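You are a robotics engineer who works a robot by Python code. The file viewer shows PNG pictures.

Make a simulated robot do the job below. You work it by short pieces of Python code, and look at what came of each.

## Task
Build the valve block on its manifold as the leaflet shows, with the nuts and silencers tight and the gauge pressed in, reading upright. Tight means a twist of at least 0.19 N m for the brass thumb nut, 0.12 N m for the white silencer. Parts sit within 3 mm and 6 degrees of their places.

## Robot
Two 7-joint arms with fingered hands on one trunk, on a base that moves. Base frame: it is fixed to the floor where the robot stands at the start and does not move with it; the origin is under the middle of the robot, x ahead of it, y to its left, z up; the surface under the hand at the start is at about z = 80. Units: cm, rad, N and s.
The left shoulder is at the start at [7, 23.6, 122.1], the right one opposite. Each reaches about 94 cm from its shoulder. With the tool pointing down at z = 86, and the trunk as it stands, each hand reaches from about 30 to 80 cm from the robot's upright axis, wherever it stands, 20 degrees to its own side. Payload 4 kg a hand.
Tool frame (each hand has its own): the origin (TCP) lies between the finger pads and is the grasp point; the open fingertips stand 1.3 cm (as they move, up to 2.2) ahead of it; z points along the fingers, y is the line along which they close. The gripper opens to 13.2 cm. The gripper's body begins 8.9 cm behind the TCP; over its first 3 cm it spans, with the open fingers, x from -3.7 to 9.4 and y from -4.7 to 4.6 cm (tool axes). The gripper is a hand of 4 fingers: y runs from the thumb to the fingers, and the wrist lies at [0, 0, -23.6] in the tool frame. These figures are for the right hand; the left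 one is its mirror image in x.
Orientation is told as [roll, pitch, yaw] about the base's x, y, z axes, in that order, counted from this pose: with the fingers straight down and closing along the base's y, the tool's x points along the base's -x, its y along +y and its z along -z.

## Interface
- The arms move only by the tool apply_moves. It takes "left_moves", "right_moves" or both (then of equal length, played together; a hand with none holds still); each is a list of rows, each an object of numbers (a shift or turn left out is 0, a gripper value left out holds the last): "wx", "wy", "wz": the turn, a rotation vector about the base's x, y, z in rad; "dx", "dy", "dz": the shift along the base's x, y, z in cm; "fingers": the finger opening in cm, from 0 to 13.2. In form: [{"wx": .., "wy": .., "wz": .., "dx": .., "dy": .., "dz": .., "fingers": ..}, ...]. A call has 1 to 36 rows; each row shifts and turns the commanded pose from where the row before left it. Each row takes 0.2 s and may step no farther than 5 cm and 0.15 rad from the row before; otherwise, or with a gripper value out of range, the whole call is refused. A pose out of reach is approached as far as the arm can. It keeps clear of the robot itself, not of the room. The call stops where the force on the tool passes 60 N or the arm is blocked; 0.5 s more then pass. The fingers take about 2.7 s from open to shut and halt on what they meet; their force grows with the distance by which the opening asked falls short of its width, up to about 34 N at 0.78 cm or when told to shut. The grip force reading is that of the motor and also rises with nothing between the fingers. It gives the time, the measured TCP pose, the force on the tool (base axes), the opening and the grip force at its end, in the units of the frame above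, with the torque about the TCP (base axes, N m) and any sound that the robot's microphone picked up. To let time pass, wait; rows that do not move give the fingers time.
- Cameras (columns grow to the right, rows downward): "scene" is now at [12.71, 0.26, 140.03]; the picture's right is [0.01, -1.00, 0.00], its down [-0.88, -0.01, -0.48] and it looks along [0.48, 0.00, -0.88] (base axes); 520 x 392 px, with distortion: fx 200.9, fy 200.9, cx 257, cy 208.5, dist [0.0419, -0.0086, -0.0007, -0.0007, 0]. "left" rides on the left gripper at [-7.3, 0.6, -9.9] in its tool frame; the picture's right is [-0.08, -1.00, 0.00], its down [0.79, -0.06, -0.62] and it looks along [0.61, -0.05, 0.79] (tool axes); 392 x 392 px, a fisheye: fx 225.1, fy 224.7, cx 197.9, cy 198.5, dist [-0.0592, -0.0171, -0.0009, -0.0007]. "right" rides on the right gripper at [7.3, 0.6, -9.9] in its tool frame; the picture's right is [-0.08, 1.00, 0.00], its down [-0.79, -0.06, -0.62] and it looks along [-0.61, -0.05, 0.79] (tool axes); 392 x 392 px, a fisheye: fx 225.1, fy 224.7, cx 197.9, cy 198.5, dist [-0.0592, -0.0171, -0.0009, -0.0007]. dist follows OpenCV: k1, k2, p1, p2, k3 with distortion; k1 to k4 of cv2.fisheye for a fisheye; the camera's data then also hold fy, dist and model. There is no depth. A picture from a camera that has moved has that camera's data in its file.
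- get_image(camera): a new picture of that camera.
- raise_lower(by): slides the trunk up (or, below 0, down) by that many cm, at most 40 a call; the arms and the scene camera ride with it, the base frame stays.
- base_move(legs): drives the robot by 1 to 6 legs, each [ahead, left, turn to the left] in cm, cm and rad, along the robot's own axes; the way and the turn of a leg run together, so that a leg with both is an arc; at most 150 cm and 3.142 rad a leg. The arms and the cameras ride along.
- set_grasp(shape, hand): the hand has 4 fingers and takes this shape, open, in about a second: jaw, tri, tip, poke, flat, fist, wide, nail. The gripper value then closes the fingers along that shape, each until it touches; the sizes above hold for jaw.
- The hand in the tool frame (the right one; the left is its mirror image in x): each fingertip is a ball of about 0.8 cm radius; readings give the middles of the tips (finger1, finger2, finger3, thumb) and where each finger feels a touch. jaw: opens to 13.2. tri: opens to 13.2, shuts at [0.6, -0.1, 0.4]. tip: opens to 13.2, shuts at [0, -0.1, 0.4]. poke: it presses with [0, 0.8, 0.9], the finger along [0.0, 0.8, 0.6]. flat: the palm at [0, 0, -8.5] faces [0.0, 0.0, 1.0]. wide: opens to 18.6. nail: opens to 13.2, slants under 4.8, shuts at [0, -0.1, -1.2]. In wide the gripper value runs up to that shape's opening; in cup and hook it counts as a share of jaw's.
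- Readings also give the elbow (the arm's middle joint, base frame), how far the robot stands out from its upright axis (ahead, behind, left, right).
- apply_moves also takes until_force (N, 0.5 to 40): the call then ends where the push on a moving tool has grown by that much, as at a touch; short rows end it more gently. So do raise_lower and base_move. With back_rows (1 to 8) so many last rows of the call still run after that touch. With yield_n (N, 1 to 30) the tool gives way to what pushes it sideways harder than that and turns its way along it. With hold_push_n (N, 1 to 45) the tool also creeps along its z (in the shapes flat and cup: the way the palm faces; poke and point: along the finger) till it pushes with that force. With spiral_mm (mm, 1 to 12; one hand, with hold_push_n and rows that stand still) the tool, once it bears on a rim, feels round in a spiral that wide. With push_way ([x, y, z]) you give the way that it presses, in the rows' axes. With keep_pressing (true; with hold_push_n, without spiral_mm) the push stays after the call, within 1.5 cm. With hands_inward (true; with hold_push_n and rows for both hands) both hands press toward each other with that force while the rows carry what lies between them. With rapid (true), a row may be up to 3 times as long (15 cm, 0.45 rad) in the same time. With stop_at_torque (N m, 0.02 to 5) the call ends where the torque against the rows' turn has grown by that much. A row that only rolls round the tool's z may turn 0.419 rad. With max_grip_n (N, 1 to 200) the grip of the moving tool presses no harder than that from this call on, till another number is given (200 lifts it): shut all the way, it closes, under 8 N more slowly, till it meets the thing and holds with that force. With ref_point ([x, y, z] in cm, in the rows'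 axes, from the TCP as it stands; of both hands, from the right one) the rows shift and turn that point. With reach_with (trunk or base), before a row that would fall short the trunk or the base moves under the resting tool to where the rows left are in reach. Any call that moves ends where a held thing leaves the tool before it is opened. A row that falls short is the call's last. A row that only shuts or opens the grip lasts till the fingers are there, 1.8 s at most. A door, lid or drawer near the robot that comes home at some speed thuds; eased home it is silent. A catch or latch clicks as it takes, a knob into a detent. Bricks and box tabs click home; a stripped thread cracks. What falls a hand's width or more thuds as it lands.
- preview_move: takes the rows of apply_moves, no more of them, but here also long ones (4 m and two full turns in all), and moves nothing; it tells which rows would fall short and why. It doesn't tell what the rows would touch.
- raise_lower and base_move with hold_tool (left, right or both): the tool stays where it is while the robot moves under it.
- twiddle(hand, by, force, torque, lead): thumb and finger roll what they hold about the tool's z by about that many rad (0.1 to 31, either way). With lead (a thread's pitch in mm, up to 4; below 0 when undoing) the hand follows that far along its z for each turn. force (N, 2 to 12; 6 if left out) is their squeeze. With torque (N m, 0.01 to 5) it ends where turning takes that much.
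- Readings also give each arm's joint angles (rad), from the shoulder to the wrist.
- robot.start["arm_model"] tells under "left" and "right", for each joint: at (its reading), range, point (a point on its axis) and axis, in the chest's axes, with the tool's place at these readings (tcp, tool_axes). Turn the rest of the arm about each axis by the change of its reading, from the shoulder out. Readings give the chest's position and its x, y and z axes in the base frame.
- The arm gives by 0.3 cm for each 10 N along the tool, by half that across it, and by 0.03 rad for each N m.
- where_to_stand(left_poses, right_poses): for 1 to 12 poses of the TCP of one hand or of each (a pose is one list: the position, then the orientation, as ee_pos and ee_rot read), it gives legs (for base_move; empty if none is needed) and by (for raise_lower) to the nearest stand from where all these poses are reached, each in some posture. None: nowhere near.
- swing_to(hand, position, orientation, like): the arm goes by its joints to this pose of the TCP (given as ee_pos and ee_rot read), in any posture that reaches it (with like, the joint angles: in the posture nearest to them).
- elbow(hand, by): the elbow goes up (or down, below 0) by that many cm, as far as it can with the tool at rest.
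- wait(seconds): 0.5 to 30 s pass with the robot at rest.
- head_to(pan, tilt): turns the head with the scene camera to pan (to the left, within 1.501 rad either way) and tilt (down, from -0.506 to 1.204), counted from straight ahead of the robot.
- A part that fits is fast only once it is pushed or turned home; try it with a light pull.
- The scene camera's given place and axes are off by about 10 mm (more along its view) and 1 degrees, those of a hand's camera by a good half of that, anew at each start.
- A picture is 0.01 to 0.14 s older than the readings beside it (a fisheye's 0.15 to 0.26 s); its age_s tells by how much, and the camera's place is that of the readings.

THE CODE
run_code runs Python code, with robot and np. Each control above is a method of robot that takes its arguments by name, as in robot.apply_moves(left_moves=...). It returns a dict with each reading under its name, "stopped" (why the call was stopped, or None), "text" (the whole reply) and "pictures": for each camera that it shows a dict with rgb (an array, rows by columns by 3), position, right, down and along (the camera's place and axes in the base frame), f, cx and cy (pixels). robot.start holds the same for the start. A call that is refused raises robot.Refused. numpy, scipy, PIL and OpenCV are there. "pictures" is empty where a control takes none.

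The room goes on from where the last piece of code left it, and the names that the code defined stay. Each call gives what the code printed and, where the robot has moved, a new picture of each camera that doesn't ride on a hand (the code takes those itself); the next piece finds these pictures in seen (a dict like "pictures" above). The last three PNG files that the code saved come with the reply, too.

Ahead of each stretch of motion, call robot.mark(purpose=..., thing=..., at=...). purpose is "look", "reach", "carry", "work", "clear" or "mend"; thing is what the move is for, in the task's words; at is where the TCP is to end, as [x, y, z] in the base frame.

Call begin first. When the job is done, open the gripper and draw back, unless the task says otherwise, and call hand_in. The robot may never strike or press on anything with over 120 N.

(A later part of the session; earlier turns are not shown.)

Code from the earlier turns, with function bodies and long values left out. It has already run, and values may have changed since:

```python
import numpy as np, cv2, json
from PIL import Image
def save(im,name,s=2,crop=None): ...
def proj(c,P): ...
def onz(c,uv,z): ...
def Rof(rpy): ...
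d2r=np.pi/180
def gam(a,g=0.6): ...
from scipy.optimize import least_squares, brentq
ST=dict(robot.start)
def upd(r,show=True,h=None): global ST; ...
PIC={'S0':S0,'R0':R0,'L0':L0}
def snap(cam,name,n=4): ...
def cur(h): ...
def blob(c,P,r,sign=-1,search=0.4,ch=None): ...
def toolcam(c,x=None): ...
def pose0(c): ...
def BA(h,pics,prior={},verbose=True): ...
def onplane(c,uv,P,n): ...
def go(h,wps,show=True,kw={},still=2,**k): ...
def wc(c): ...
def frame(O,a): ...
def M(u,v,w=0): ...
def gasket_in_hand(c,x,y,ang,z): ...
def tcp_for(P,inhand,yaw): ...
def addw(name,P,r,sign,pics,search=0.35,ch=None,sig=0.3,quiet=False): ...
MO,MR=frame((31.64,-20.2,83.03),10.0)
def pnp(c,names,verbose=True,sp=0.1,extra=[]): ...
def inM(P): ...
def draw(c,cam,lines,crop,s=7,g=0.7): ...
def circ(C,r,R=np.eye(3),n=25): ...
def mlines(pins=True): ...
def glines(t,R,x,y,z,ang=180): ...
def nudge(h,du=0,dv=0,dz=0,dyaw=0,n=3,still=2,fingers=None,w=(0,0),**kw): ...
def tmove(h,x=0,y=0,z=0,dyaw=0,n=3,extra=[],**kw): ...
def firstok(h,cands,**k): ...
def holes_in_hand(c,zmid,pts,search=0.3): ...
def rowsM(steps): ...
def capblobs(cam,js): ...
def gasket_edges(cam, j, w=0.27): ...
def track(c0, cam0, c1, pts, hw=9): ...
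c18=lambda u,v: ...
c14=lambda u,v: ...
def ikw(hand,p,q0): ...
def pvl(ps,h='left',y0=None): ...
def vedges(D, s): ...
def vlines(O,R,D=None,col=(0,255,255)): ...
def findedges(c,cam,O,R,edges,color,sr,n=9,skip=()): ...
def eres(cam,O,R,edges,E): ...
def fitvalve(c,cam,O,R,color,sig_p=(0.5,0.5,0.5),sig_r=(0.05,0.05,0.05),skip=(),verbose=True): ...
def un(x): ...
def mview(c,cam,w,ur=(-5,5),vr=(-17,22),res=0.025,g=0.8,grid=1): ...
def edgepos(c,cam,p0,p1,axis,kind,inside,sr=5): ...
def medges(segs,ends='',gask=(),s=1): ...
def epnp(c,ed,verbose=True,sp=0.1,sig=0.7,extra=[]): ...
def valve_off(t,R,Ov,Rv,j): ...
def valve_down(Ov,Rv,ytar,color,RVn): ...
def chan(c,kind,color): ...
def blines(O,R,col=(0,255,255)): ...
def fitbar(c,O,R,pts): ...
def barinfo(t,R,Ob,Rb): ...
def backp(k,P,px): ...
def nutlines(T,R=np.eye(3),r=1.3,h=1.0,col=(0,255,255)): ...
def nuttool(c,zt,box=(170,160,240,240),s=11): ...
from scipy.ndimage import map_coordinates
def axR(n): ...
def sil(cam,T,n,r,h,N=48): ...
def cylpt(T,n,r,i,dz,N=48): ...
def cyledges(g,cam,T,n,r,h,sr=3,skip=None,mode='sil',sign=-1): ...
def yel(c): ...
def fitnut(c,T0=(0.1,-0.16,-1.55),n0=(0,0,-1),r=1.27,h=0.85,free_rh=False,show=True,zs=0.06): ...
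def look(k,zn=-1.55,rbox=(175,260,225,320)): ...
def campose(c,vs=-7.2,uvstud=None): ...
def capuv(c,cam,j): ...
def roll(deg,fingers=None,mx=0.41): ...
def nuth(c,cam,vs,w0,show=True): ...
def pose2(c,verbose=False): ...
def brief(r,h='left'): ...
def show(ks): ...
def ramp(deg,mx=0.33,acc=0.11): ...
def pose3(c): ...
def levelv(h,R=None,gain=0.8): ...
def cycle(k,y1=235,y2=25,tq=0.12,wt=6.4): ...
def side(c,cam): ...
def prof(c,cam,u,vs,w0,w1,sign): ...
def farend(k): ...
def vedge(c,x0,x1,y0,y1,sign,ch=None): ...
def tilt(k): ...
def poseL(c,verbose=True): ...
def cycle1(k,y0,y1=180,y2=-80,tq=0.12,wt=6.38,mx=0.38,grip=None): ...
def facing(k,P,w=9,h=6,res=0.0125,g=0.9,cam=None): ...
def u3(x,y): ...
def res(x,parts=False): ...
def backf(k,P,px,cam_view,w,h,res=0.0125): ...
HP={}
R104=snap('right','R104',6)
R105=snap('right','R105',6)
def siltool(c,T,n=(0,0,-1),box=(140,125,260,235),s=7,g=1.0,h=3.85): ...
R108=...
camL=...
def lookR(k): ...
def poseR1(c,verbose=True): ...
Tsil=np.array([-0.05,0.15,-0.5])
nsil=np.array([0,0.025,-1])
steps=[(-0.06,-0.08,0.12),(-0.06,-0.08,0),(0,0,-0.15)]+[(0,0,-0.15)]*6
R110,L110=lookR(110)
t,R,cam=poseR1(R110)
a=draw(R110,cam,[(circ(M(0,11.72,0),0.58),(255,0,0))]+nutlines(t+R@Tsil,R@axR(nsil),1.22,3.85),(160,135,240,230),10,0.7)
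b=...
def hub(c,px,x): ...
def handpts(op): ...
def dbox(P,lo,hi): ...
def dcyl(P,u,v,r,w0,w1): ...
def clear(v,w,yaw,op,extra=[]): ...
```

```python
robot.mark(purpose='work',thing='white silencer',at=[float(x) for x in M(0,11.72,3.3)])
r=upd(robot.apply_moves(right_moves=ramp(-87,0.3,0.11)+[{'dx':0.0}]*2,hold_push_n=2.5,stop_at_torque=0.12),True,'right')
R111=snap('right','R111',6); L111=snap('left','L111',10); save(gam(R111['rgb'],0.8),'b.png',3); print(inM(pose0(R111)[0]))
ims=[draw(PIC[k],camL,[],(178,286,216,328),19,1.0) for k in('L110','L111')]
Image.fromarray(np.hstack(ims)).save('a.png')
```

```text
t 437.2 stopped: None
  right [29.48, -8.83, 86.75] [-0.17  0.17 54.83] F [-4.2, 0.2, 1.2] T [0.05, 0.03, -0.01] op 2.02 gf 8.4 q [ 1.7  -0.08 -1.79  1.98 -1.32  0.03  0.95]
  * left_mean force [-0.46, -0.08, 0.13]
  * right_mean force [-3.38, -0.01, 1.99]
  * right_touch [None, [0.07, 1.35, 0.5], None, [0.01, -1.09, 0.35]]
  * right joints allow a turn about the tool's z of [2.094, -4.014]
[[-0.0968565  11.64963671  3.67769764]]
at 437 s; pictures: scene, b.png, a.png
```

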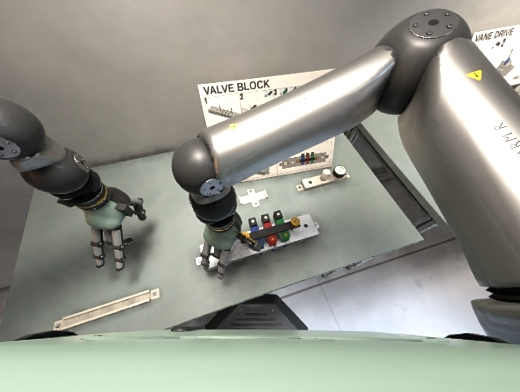

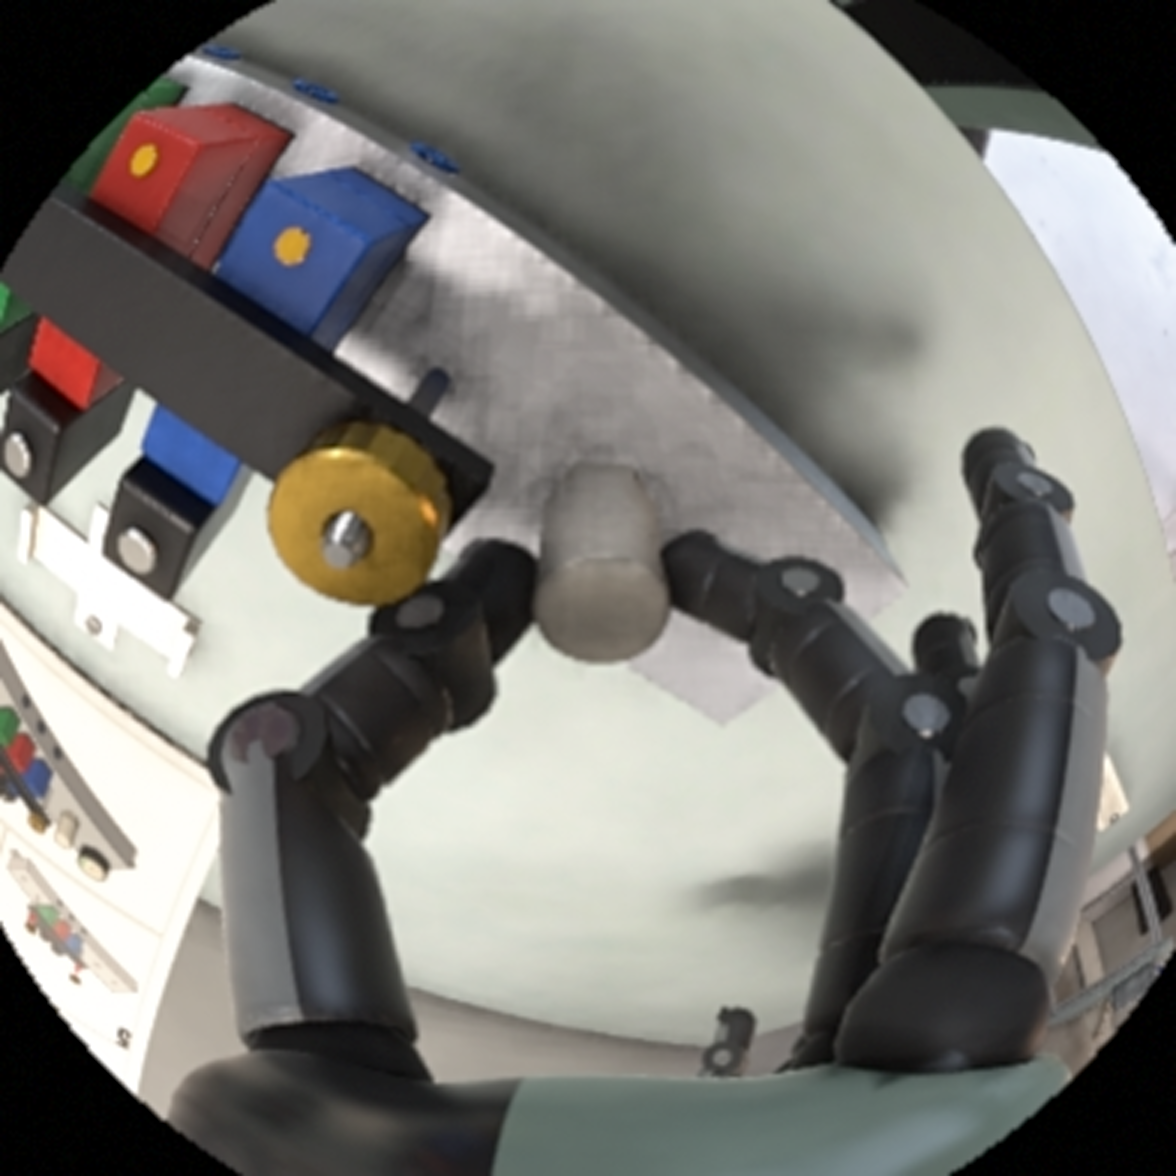

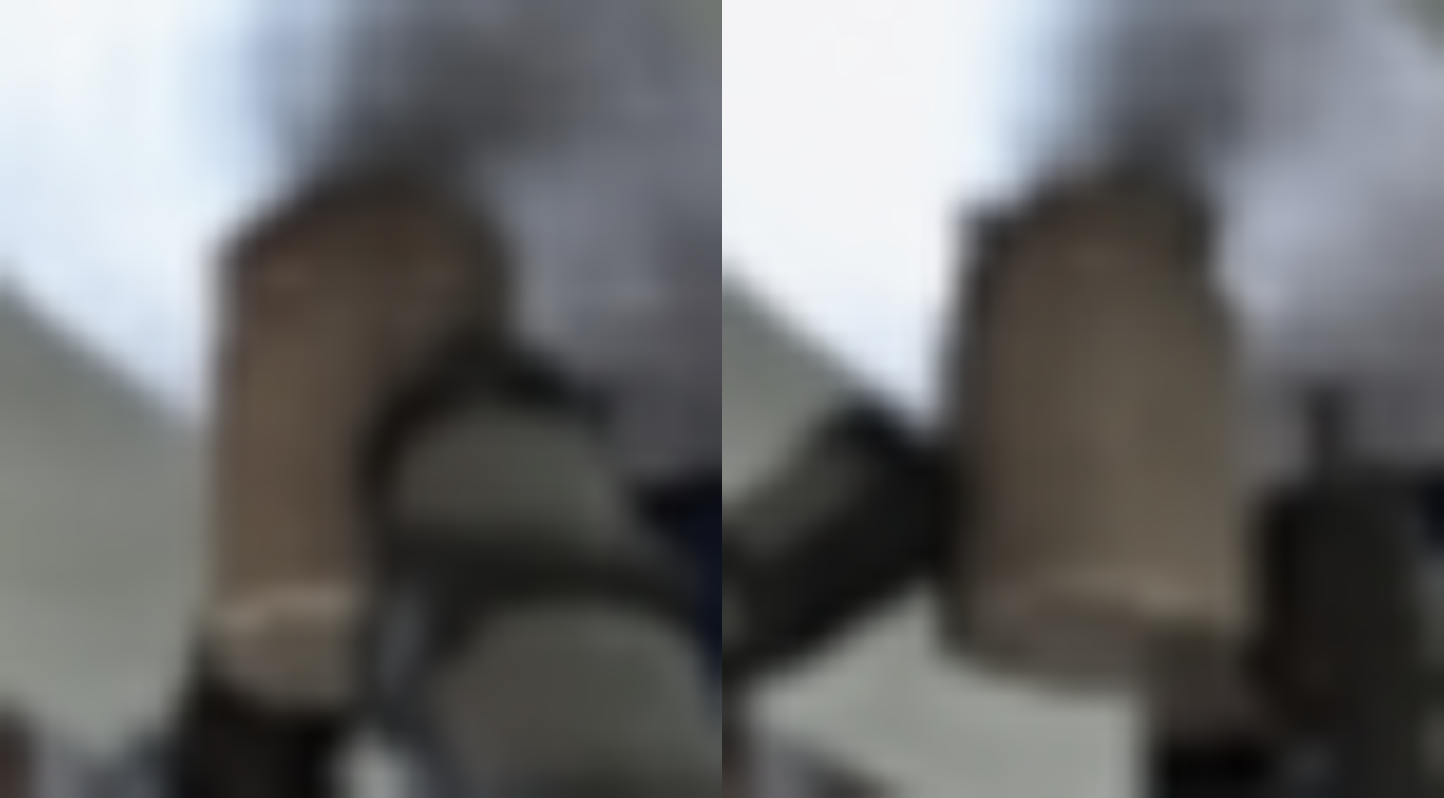

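```python
def topL(c):
    a=c['rgb'].astype(float).mean(2); ys=np.arange(318,327,0.05); v=sum(map_coordinates(a,[ys,0*ys+x],order=3) for x in np.linspace(194,197.5,6))
    d=v[20:]-v[:-20]; d=np.clip(d-0.5*d.max(),0,None); y=(d*ys[10:-10]).sum()/d.sum()
    ref=blob(dict(camL,rgb=c['rgb']),M(0,17.07,0),0.4,-1,0.6)[0][1]; return (y-ref)/ (proj(camL,M(0,11.72,4.5))[0][1]-proj(camL,M(0,11.72,3.5))[0][1])
TOP=[topL(L111)]; print(TOP)
LASTF=np.array([-3.4,0,0.])
def cycR(y1,y2,tq=0.08,grip=None,push=0,mx=0.36,dz=0,op=3.05):
    global LASTF
    y0=ST['right_ee_rot'][2]/d2r; d=np.r_[LASTF[:2]/35*(np.linalg.norm(LASTF[:2])>1.8),dz]
    kw=dict(max_grip_n=grip) if grip else {}
    rows=[{'fingers':op}]+roll(y1-y0)+[dict(dx=float(d[0]),dy=float(d[1]),dz=float(d[2]),fingers=1.4),{'fingers':1.4},{'fingers':1.4}]
    r=upd(robot.apply_moves(right_moves=rows,**kw),False); F0=np.array(r.get('right_mean force',r['right_wrist_force'])); T0=r['right_ft_torque'][2]; g0=ST['right_gripper_force']
    kw=dict(hold_push_n=push) if push else {}
    r=upd(robot.apply_moves(right_moves=ramp(y2-y1,mx,0.13)+[{'dx':0.0}],stop_at_torque=tq,**kw),False)
    print('grip',g0,F0,T0,end=' |'); brief(r,'right'); LASTF=(F0+np.array(r['right_wrist_force']))/2; return r
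for i in range(5):
    r=cycR(142,55,push=2.0 if i==0 else 0,tq=0.1)
    c=snap('left','tmpL',8); TOP.append(topL(c)); print('    down',round(TOP[0]-TOP[-1],3),inM(cur('right')[0]).round(2))
    if r['stopped'] or ST['right_ft_torque'][2]>0.1: break
ims=[draw(PIC[k],camL,[],(178,286,216,328),19,1.0) for k in('L111','tmpL')]
Image.fromarray(np.hstack(ims)).save('a.png')
```

```text
[np.float64(7.2774824568282055)]
grip 7.5 [ 1.66  0.44 -0.2 ] -0.03 |   t 443.7 stop  yaw 55.0 F [-3.5, -2.3, 3.9] T [0.0, 0.04, 0.04] op 2.05 gf 8.3 []
    down 0.089 [[-0.07 11.57  3.52]]
grip 8.1 [0.5  0.04 0.35] -0.05 |   t 449.5 stop  yaw 55.3 F [-4.4, 0.6, 0.3] T [0.02, 0.05, 0.04] op 2.01 gf 8.0 []
    down 0.103 [[-0.06 11.61  3.31]]
grip 7.4 [ 0.22 -0.5   0.03] 0.01 |   t 455.8 stop  yaw 54.9 F [-4.4, -1.4, 0.1] T [0.03, 0.01, -0.03] op 2.01 gf 7.8 []
    down 0.116 [[-0.2  11.67  3.41]]
grip 8.4 [1.04 0.34 0.21] 0.0 |   t 461.6 stop  yaw 54.9 F [1.5, 2.9, -0.3] T [0.02, 0.02, -0.01] op 2.1 gf 8.0 []
    down 0.155 [[-0.04 11.74  3.42]]
grip 8.3 [0.94 0.96 0.16] 0.01 |   t 467.1 stop  yaw 54.8 F [-1.2, 4.6, -0.1] T [0.02, 0.02, 0.02] op 2.17 gf 8.3 []
    down 0.155 [[-0.05 11.7   3.24]]
at 467 s; pictures: scene, a.png
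```

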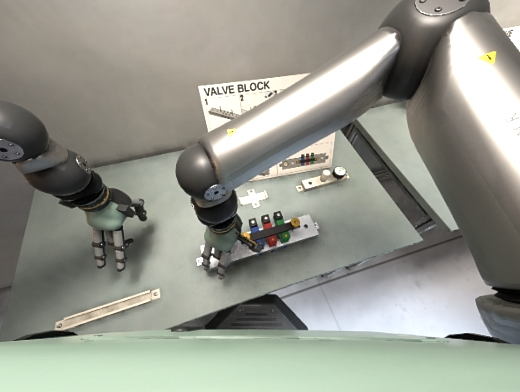

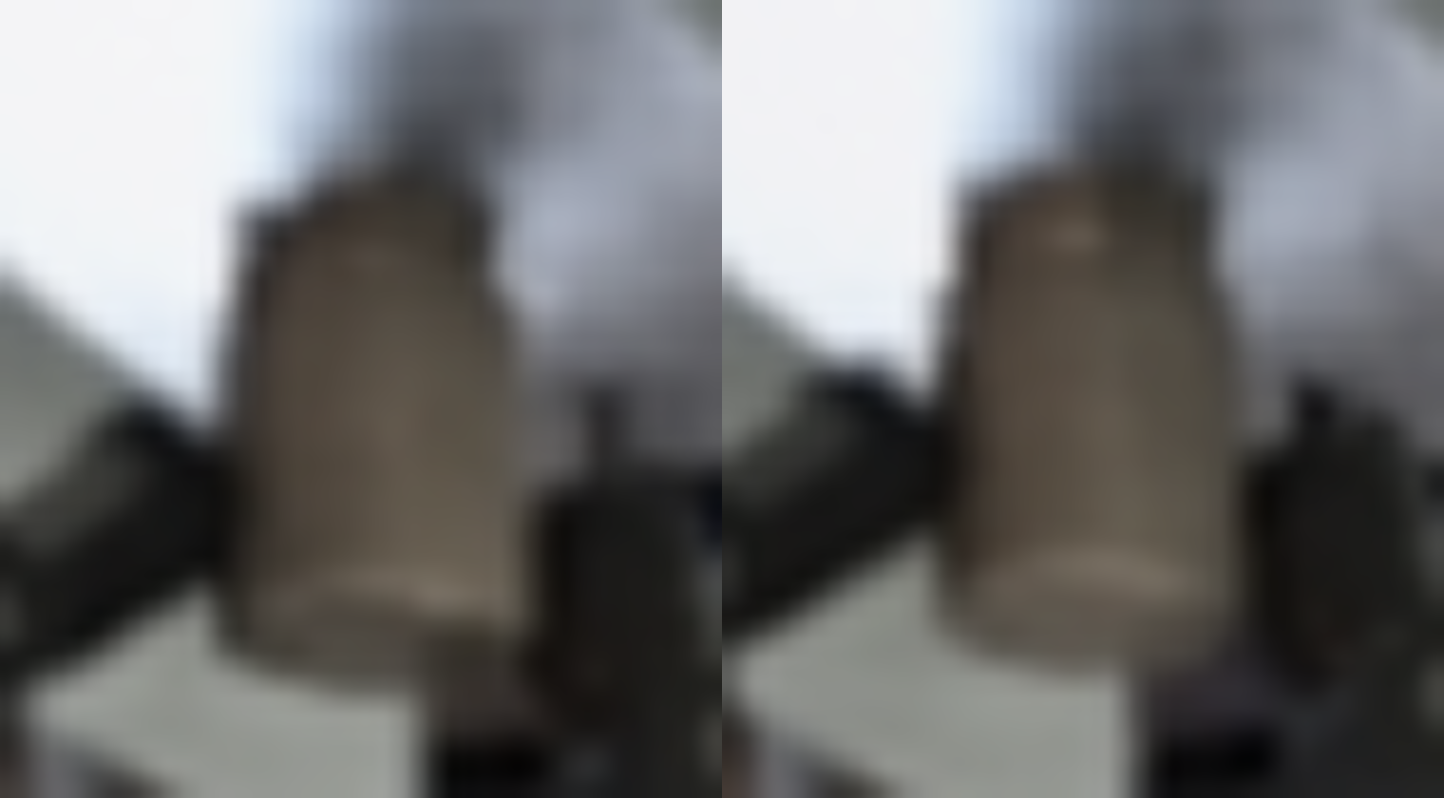

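```python
def cycR(y1,y2,tq=0.08,grip=None,push=0,mx=0.36,dz=0,op=3.05):
    global LASTF
    y0=ST['right_ee_rot'][2]/d2r; d=np.r_[LASTF[:2]/45*(np.linalg.norm(LASTF[:2])>2.2),dz]
    kw=dict(max_grip_n=grip) if grip else {}
    rows=[{'fingers':op}]+roll(y1-y0)+[dict(dx=float(d[0]),dy=float(d[1]),dz=float(d[2]),fingers=1.4),{'fingers':1.4}]
    r=upd(robot.apply_moves(right_moves=rows,**kw),False); F0=np.array(r['right_wrist_force']); T0=r['right_ft_torque'][2]; g0=ST['right_gripper_force']
    kw=dict(hold_push_n=push) if push else {}
    r=upd(robot.apply_moves(right_moves=ramp(y2-y1,mx,0.13),stop_at_torque=tq,**kw),False)
    print('grip',g0,F0,T0,end=' |'); brief(r,'right'); LASTF=(F0+np.array(r['right_wrist_force']))/2; return r
for i in range(7):
    r=cycR(142,55,tq=0.09,grip=10)
    c=snap('left','tmpL',8); TOP.append(topL(c)); print('    down',round(TOP[0]-TOP[-1],3),inM(cur('right')[0]).round(2),r.get('right_touch'))
    if r['stopped'] or ST['right_ft_torque'][2]>0.085: break
ims=[draw(PIC[k],camL,[],(178,286,216,328),19,1.0) for k in('L111','tmpL')]
Image.fromarray(np.hstack(ims)).save('a.png')
```

```text
grip 10.3 [-0.3  0.2 -0.4] 0.05 |   t 472.3 stop  yaw 55.2 F [-1.8, -2.9, -0.7] T [-0.02, 0.0, 0.01] op 2.08 gf 9.8 []
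    down 0.199 [[-0.1  11.76  3.38]] [None, [-0.06, 1.21, 0.53], None, [-0.14, -1.31, 0.31]]
grip 10.0 [ 0.1 -1.1 -0.4] 0.04 |   t 477.7 stop  yaw 54.9 F [-3.3, -2.5, 0.2] T [-0.01, 0.07, 0.01] op 2.05 gf 10.3 []
    down 0.243 [[-0.08 11.82  3.17]] [None, [-0.01, 1.17, 0.41], None, [-0.14, -1.27, 0.27]]
grip 10.4 [ 0.3 -0.1  0.4] -0.02 |   t 483.0 stop  yaw 55.2 F [-0.5, 0.8, -0.8] T [-0.01, 0.05, 0.04] op 2.1 gf 9.7 []
    down 0.299 [[-0.02 11.86  3.17]] [None, [-0.06, 1.24, 0.49], None, [0.07, -1.22, 0.36]]
grip 10.4 [-0.5 -0.3  0.1] 0.0 |   t 488.4 stop  yaw 54.9 F [1.0, 2.4, 0.0] T [0.03, -0.02, 0.01] op 2.04 gf 9.9 []
    down 0.287 [[-0.12 11.76  3.35]] [None, [-0.02, 1.24, 0.47], None, [0.02, -1.28, 0.27]]
grip 10.0 [-0.1 -0.9 -0.2] 0.02 |   t 493.7 stop  yaw 54.8 F [-1.0, 1.4, -0.2] T [0.01, 0.03, 0.0] op 2.08 gf 10.5 []
    down 0.291 [[-0.17 11.75  3.37]] [None, [-0.06, 1.21, 0.5], None, [0.01, -1.23, 0.26]]
grip 10.3 [ 0.5  0.3 -0.4] 0.0 |   t 499.1 stop  yaw 55.1 F [-1.9, 4.0, -0.1] T [0.0, 0.03, 0.04] op 2.22 gf 10.0 []
    down 0.441 [[-0.06 11.87  3.2 ]] [None, [-0.03, 1.29, 0.51], None, [0.08, -1.16, 0.29]]
grip 10.1 [-1.  -1.3  0.9] -0.05 |   t 504.4 stop stopped in row 6 (right hand): the torque grew by the amount asked; the commanded pose is  yaw 65.3 F [-2.4, -3.1, 0.1] T [-0.01, 0.04, 0.06] op 2.1 gf 10.5 []
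    down 0.395 [[-0.37 11.57  3.26]] [None, [-0.12, 1.09, 0.44], None, [-0.11, -1.22, 0.29]]
at 504 s; pictures: scene, a.png
```

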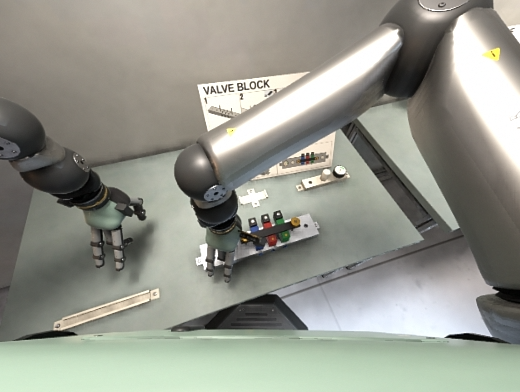

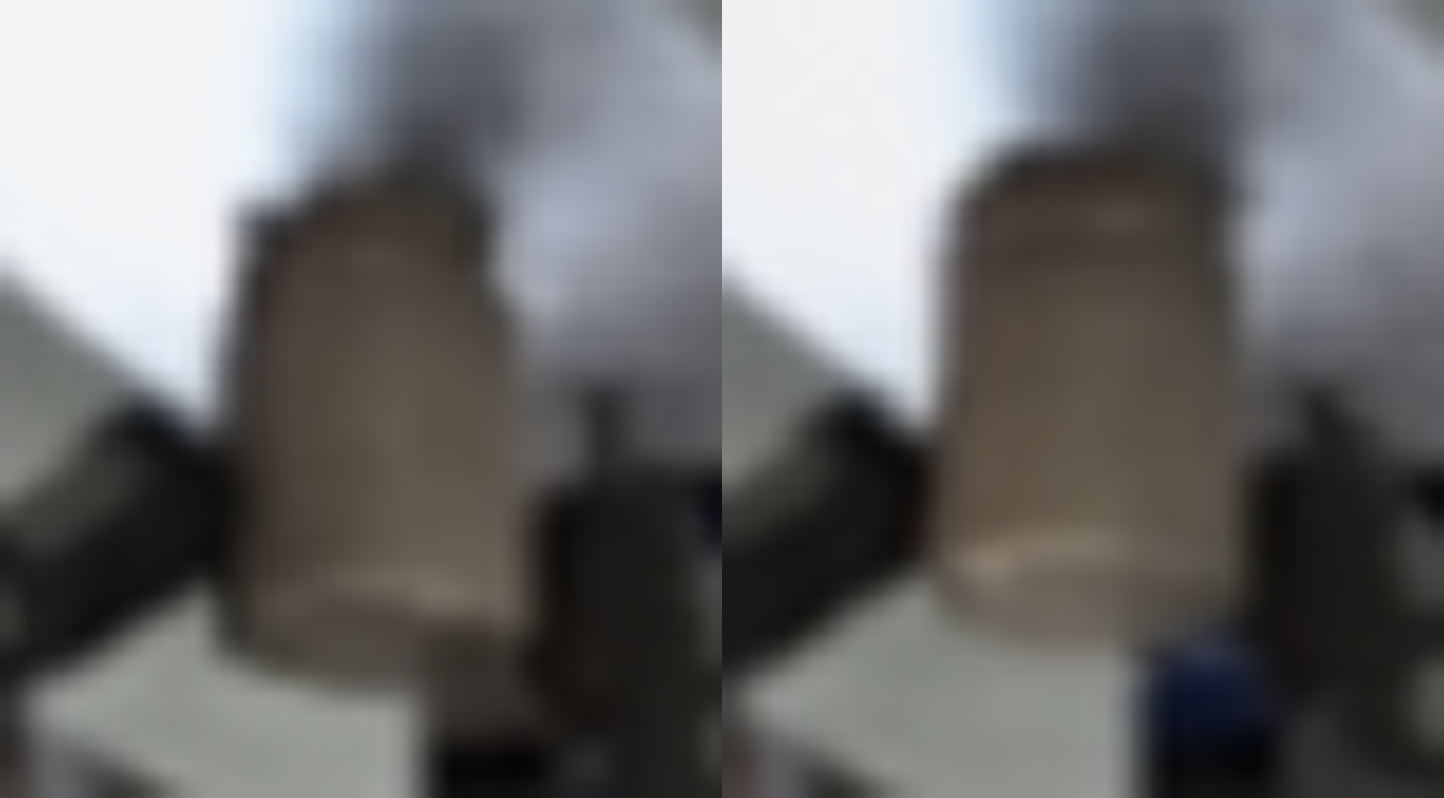

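```python
y0=ST['right_ee_rot'][2]/d2r
r=upd(robot.apply_moves(right_moves=[{'fingers':3.1}]+roll(125-y0)+[{'dx':0.0}]*2),False)
c=snap('right','R112',6); t,R,cam=poseR1(c); print(inM(t))
Image.fromarray(draw(c,cam,[(circ(M(0,11.72,0),0.58),(255,0,0))]+nutlines(M(0,11.72,3.8),MR,1.22,3.8),(130,110,290,235),8,0.7)).save('a.png')
```

```text
3 features
epnp d [ 0.13  0.05 -0.19] [ 0.02 -0.02  0.29] [(0, 0.0)]
[[-0.2078569  11.56454689  3.10266769]]
at 507 s; pictures: scene, a.png
```

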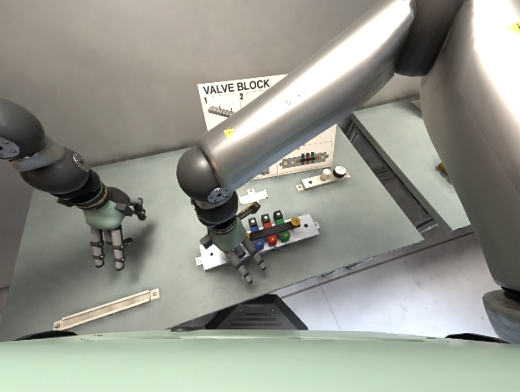

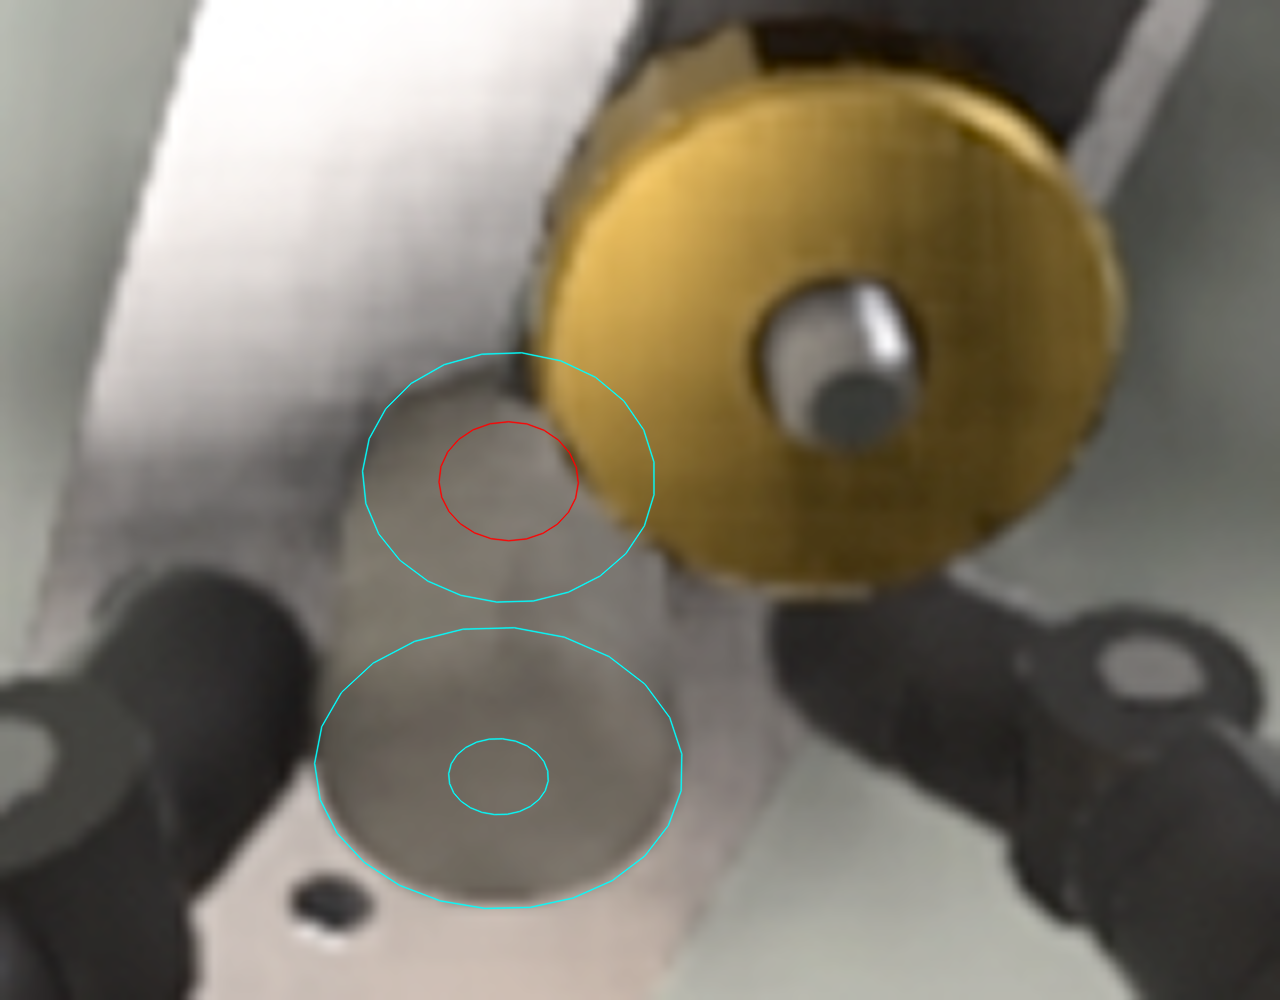

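```python
d=M(0.03,11.75,3.15)-t
r=upd(robot.apply_moves(right_moves=[dict(dx=float(d[0]),dy=float(d[1]),dz=float(d[2])),{'fingers':1.2},{'fingers':1.2}],max_grip_n=16),False); brief(r,'right'); print(r.get('right_touch'))
TQ=[]
for i in range(7):
    r=upd(robot.apply_moves(right_moves=[{'wz':-0.075}]*2),False); brief(r,'right'); TQ.append(r['right_ft_torque'][2])
    if (len(TQ)>1 and (TQ[-1]+TQ[-2])/2>=0.17) or TQ[-1]>0.22 or np.linalg.norm(r['right_wrist_force'])>8: break
print(r.get('right_touch'),[k for k in r if k not in ST or 'sound' in k])
```

```text
t 508.2 stop  yaw 124.9 F [0.4, 0.06, 0.29] T [0.02, 0.01, -0.01] op 2.11 gf 16.4 []
[None, [-0.16, 1.2, 0.44], None, [-0.11, -1.29, 0.35]]
   t 509.7 stop  yaw 116.9 F [0.9, 0.4, -2.5] T [-0.04, 0.04, 0.22] op 2.07 gf 16.2 []
   t 510.4 stop  yaw 108.1 F [0.3, -0.9, 0.3] T [-0.01, 0.02, 0.22] op 2.1 gf 16.2 []
[None, [0.07, 1.26, 0.55], None, [-0.01, -1.22, 0.35]] []
at 510 s; pictures: scene
```

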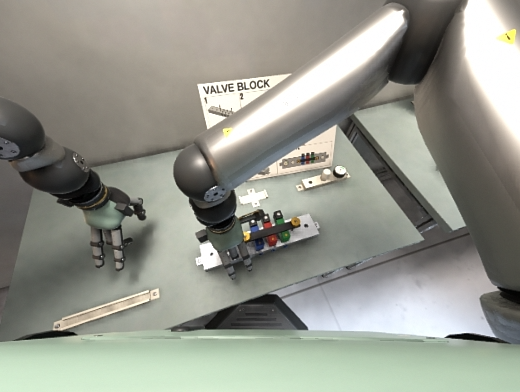

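```python
s2=HP['s2']
print('s2 from R104',onz(wc(R104),u3(619,298)[None],85.97))
robot.mark(purpose='reach',thing='white silencer',at=[float(s2[0]),float(s2[1]),85.4])
r=upd(robot.apply_moves(right_moves=[{'fingers':3.6}]),False); brief(r,'right')
t0,_=cur('right')
C=[[(t0[0],t0[1],t0[2]+2.8,108),(*M(3,10,8.8),108),(*M(10,-10,9),108),(s2[0]-0.5,s2[1]+1.5,89.8,108),(s2[0],s2[1],88.2,108)]]
wp=firstok('right',C,vmax=3.8)
if wp:
    r=go('right',wp,still=3,vmax=3.8,fingers=3.9)
    R113=snap('right','R113',8); save(gam(R113['rgb'],0.9),'a.png',3); print(ST['right_fingertips'])
    t,R=pose0(R113); print(R.T@(s2-t))
    Image.fromarray(draw(R113,wc(R113),nutlines(s2,np.eye(3),1.22,3.85),(130,110,270,220),9,1.0)).save('b.png')
    L113=snap('left','L113',8)
```

```text
s2 from R104 [[ 50.61680664 -42.72278154  85.97      ]]
   t 512.7 stop  yaw 107.8 F [0.05, 0.01, -0.92] T [-0.01, 0.0, 0.03] op 3.59 gf 0.0 []
0 ok 15
t 516.4 stopped: None
  right [50.95, -42.65, 88.22] [ -0.34  -0.17 108.29] F [0.2, 0.5, -0.3] T [-0.04, 0.0, 0.01] op 3.87 gf 0.0 q [ 1.91  0.55 -2.2   1.57 -1.12  0.28 -1.03]
  * left_mean force [0.08, -0.45, -0.27]
  * right_mean force [0.01, 0.32, 0.13]
  * right joints allow a turn about the tool's z of [4.189, -2.094]
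[[2.32, 10.19, -1.27], [-0.02, 2.71, 0.51], [-2.26, 10.18, -1.16], [-0.03, -2.95, 0.44]]
[0.01339979 0.24771695 2.22136059]
at 516 s; pictures: scene, a.png, b.png
```

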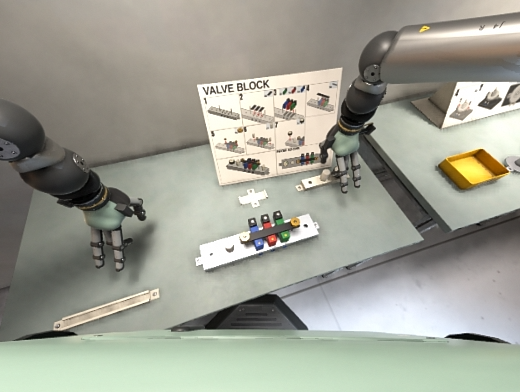

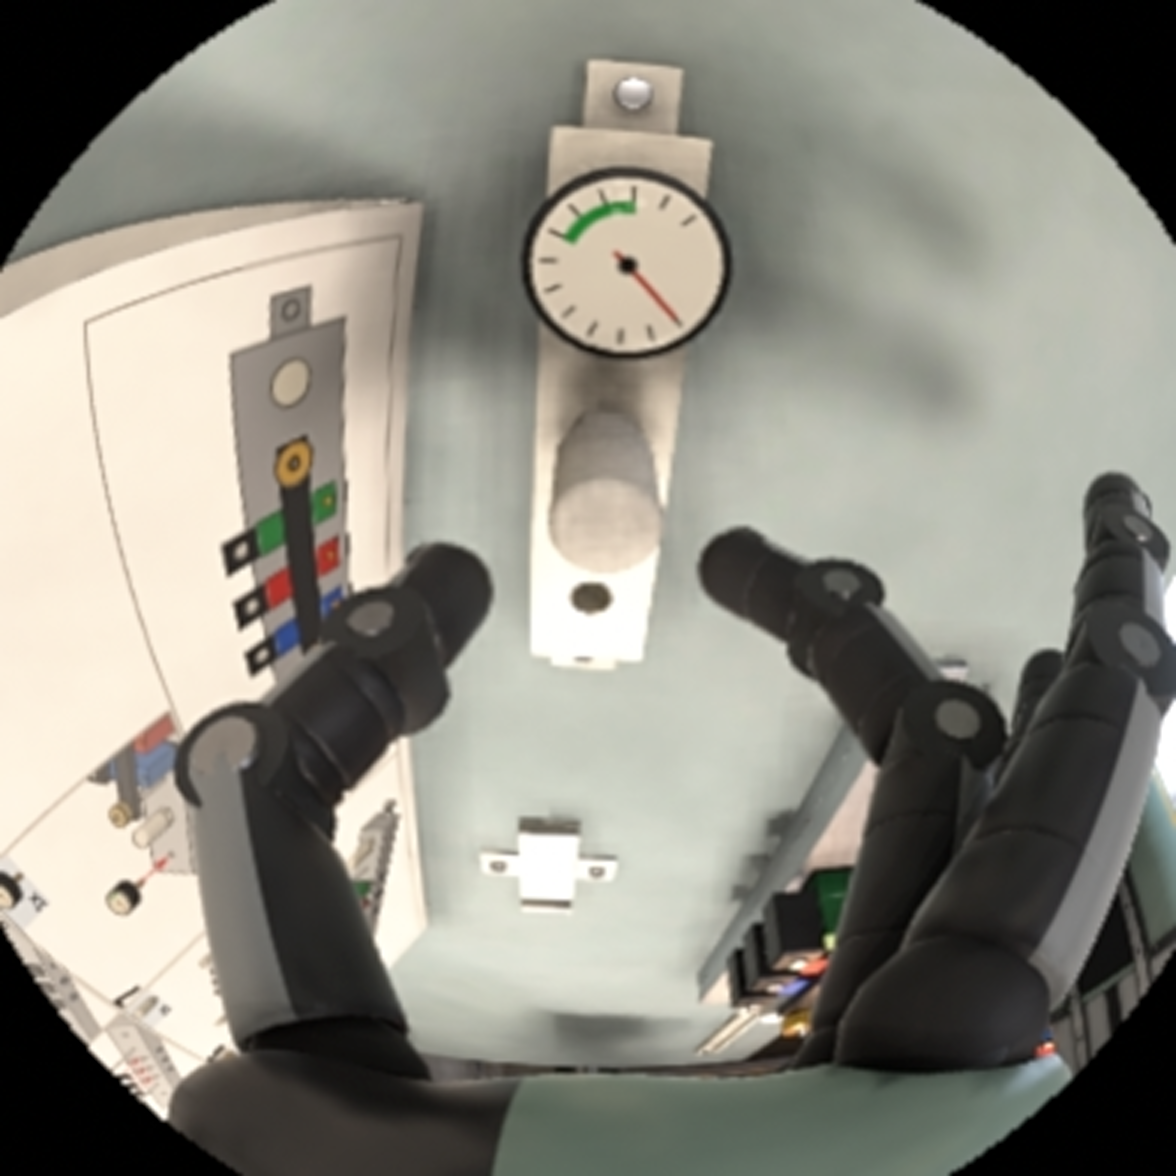

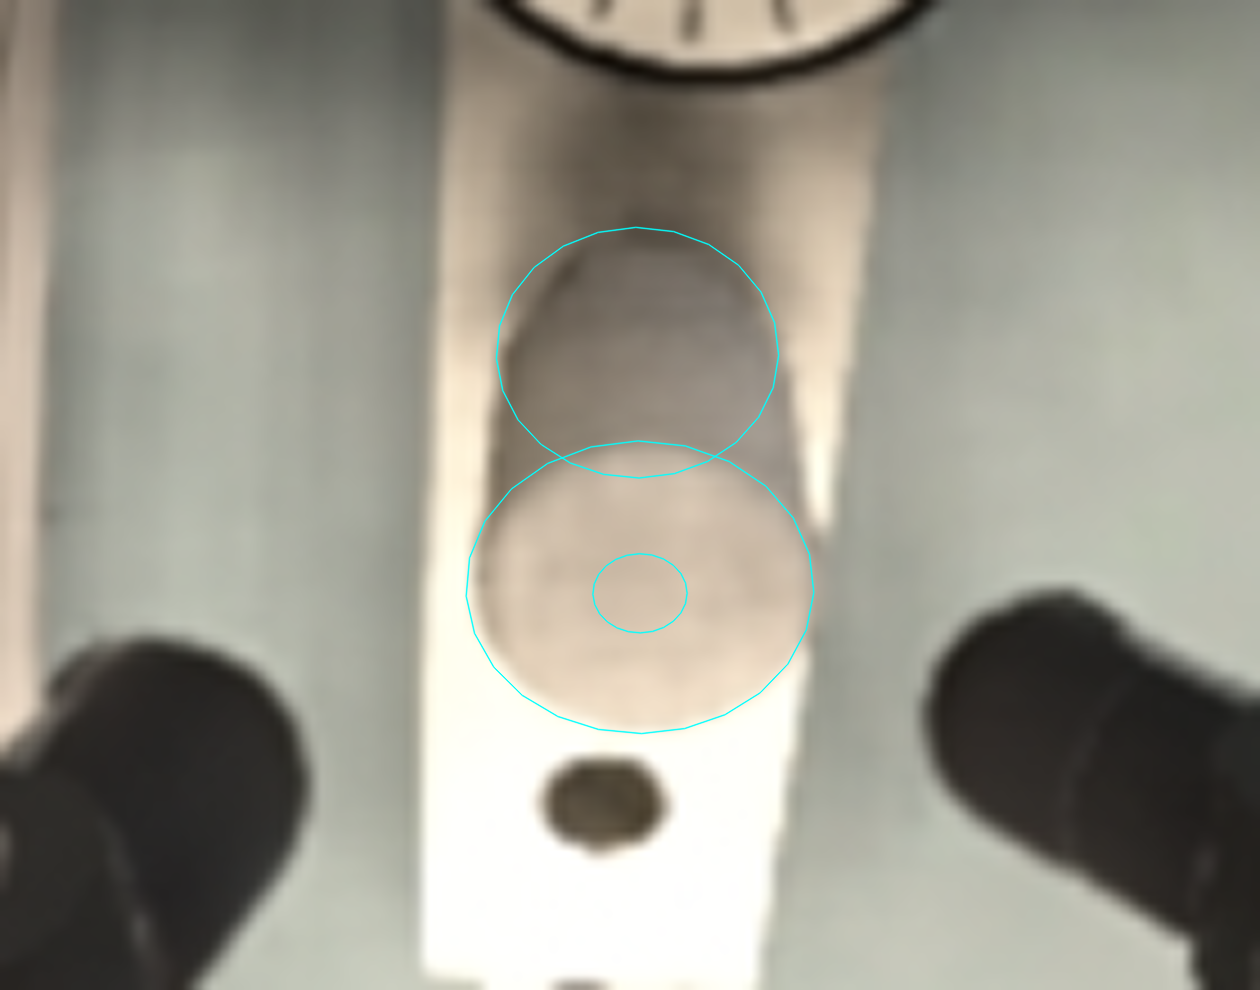

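```python
def fitsil(c,z,T0=(0,0.1),show=True):
    """top disc of the silencer in the tool frame, from its outline on the far side and both flanks"""
    cam=toolcam(c); g=cv2.GaussianBlur(c['rgb'].astype(np.float32)@np.array([1,-1.0,0],np.float32)*3-c['rgb'].astype(np.float32).mean(2)*0.5,(0,0),0.6); x=np.array(T0,float); n=np.array([0,0,-1.])
    for it in range(3):
        E=cyledges(g,cam,np.r_[x,z],n,1.2,3.85,4 if it==0 else 2,skip=lambda rad,dz:dz!=0 or rad[0]>-0.35)
        x=least_squares(lambda x:[(proj(cam,cylpt(np.r_[x,z],n,1.2,i,dz)[0])[0]-uv)@nn/0.5 for i,dz,uv,nn,s in E],x,loss='soft_l1').x
    if show: print('sil top',x.round(2),len(E))
    return np.r_[x,z]
fitsil(R105,-0.5,(0.2,-0.07)); fitsil(R108,-0.5)
R=cur('right')[1]; d=R[:,1]*0.21; w=levelv('right')
rows=[dict(dx=float(d[0]),dy=float(d[1]),dz=-0.9,wx=float(w[0]),wy=float(w[1])),dict(dz=-1.1,fingers=3.5),dict(dz=-0.72,fingers=3.3),{'dx':0.0},{'dx':0.0}]
r=upd(robot.apply_moves(right_moves=rows),True,'right')
R114=snap('right','R114',6); t,R=pose0(R114); Ts=R.T@(s2-t); print(Ts); Ts=fitsil(R114,Ts[2],Ts[:2])
Image.fromarray(siltool(R114,Ts,s=9)).save('a.png')
```

```text
sil top [ 0.24 -0.07] 19
sil top [-0.1   0.14] 19
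t 517.6 stopped: None
  right [50.64, -42.79, 85.59] [ -0.34  -0.17 108.29] F [0.1, 0.2, 0.0] T [-0.03, -0.01, 0.01] op 3.22 gf 0.1 q [ 1.86  0.56 -2.21  1.57 -1.08  0.24 -1.03]
  * left_mean force [-0.13, -0.14, 0.05]
  * right_mean force [-0.17, -0.28, -0.35]
  * right joints allow a turn about the tool's z of [4.189, -2.094]
[ 0.0388145  -0.12397942 -0.41114615]
sil top [ 0.14 -0.13] 14
at 518 s; pictures: scene, a.png
```

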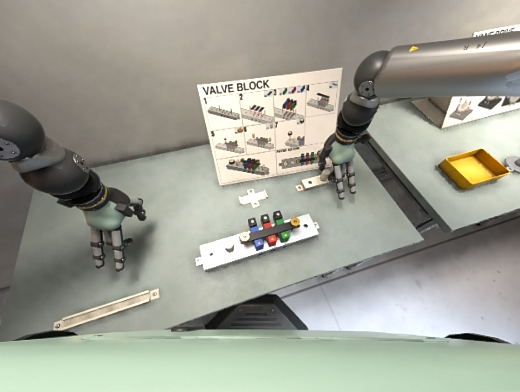

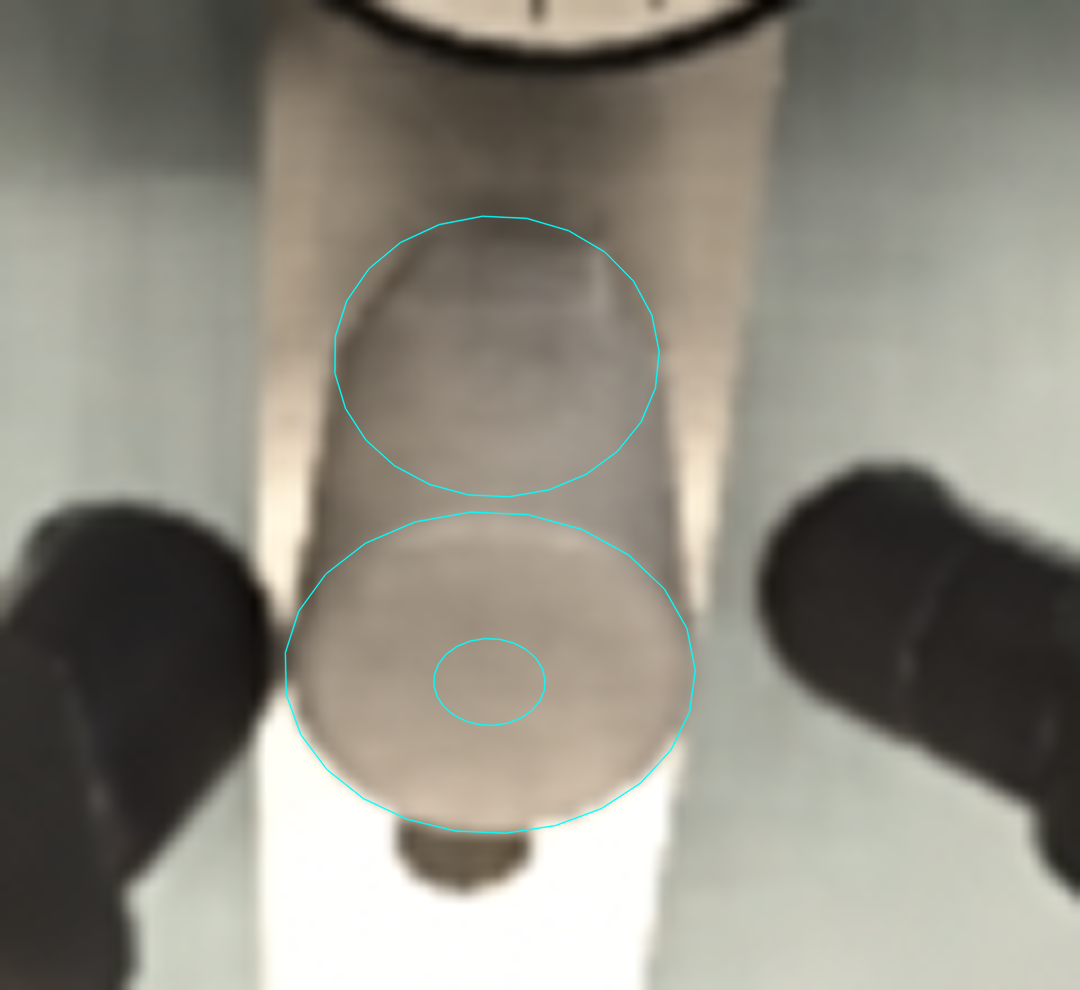

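```python
R=cur('right')[1]; d=R[:,0]*0.1+R[:,1]*(-0.2)
r=upd(robot.apply_moves(right_moves=[dict(dx=float(d[0]),dy=float(d[1]),dz=-0.05),{'fingers':1.4},{'fingers':1.4},{'dx':0.0}],max_grip_n=8.5),True,'right')
R115=snap('right','R115',6); fitsil(R115,-0.47)
if r.get('right_touch') and ST['right_gripper_force']>5:
    robot.mark(purpose='carry',thing='white silencer',at=[float(x) for x in M(0,-11.8,3.6)])
    t0,_=cur('right'); p=tcp_for(M(0,-11.8,1.9),np.array([-0.04,0.08,3.4]),145)
    C=[[(t0[0],t0[1],t0[2]+1.3,108.3),(t0[0]-0.3,t0[1]+0.1,t0[2]+3.2,109),(*M(4,-16,6.6),134),(p[0],p[1],p[2]+0.6,144.5),(*p,145)]]
    wp=firstok('right',C,vmax=2.6)
    if wp:
        r=go('right',wp,still=3,vmax=2.6)
        R116=snap('right','R116',6); save(gam(R116['rgb'],0.8),'a.png',3); fitsil(R116,-0.47)
        Image.fromarray(np.hstack([siltool(c,(-0.05,0.12,-0.47),g=0.8) for c in(R115,R116)])).save('b.png')
```

```text
t 519.5 stopped: None
  right [50.84, -42.77, 85.47] [ -0.34  -0.17 108.29] F [0.2, -0.5, -0.2] T [0.04, -0.01, 0.0] op 1.99 gf 8.5 q [ 1.86  0.55 -2.2   1.56 -1.08  0.25 -1.03]
  * left_mean force [-0.08, -0.06, 0.04]
  * right_mean force [0.13, -0.09, 0.02]
  * right_touch [None, [0.04, 1.11, 0.42], None, [0.06, -1.35, 0.32]]
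  * right joints allow a turn about the tool's z of [4.189, -2.094]
sil top [ 0.03 -0.01] 14
0 ok 12
t 522.6 stopped: None
  right [33.71, -32.16, 88.05] [ 2.9000e-01 -1.1000e-01  1.4473e+02] F [-0.2, 0.8, -0.1] T [-0.01, -0.01, -0.01] op 1.98 gf 8.3 q [ 1.97  0.56 -2.13  2.25 -1.1   0.06 -1.05]
  * left_mean force [0.13, 0.24, 0.08]
  * right_mean force [-0.03, 0.25, -0.2]
  * right_touch [None, [0.01, 1.1, 0.54], None, [0.07, -1.3, 0.3]]
  * right joints allow a turn about the tool's z of [4.014, -1.92]
sil top [ 0.03 -0.  ] 19
at 523 s; pictures: scene, a.png, b.png
```

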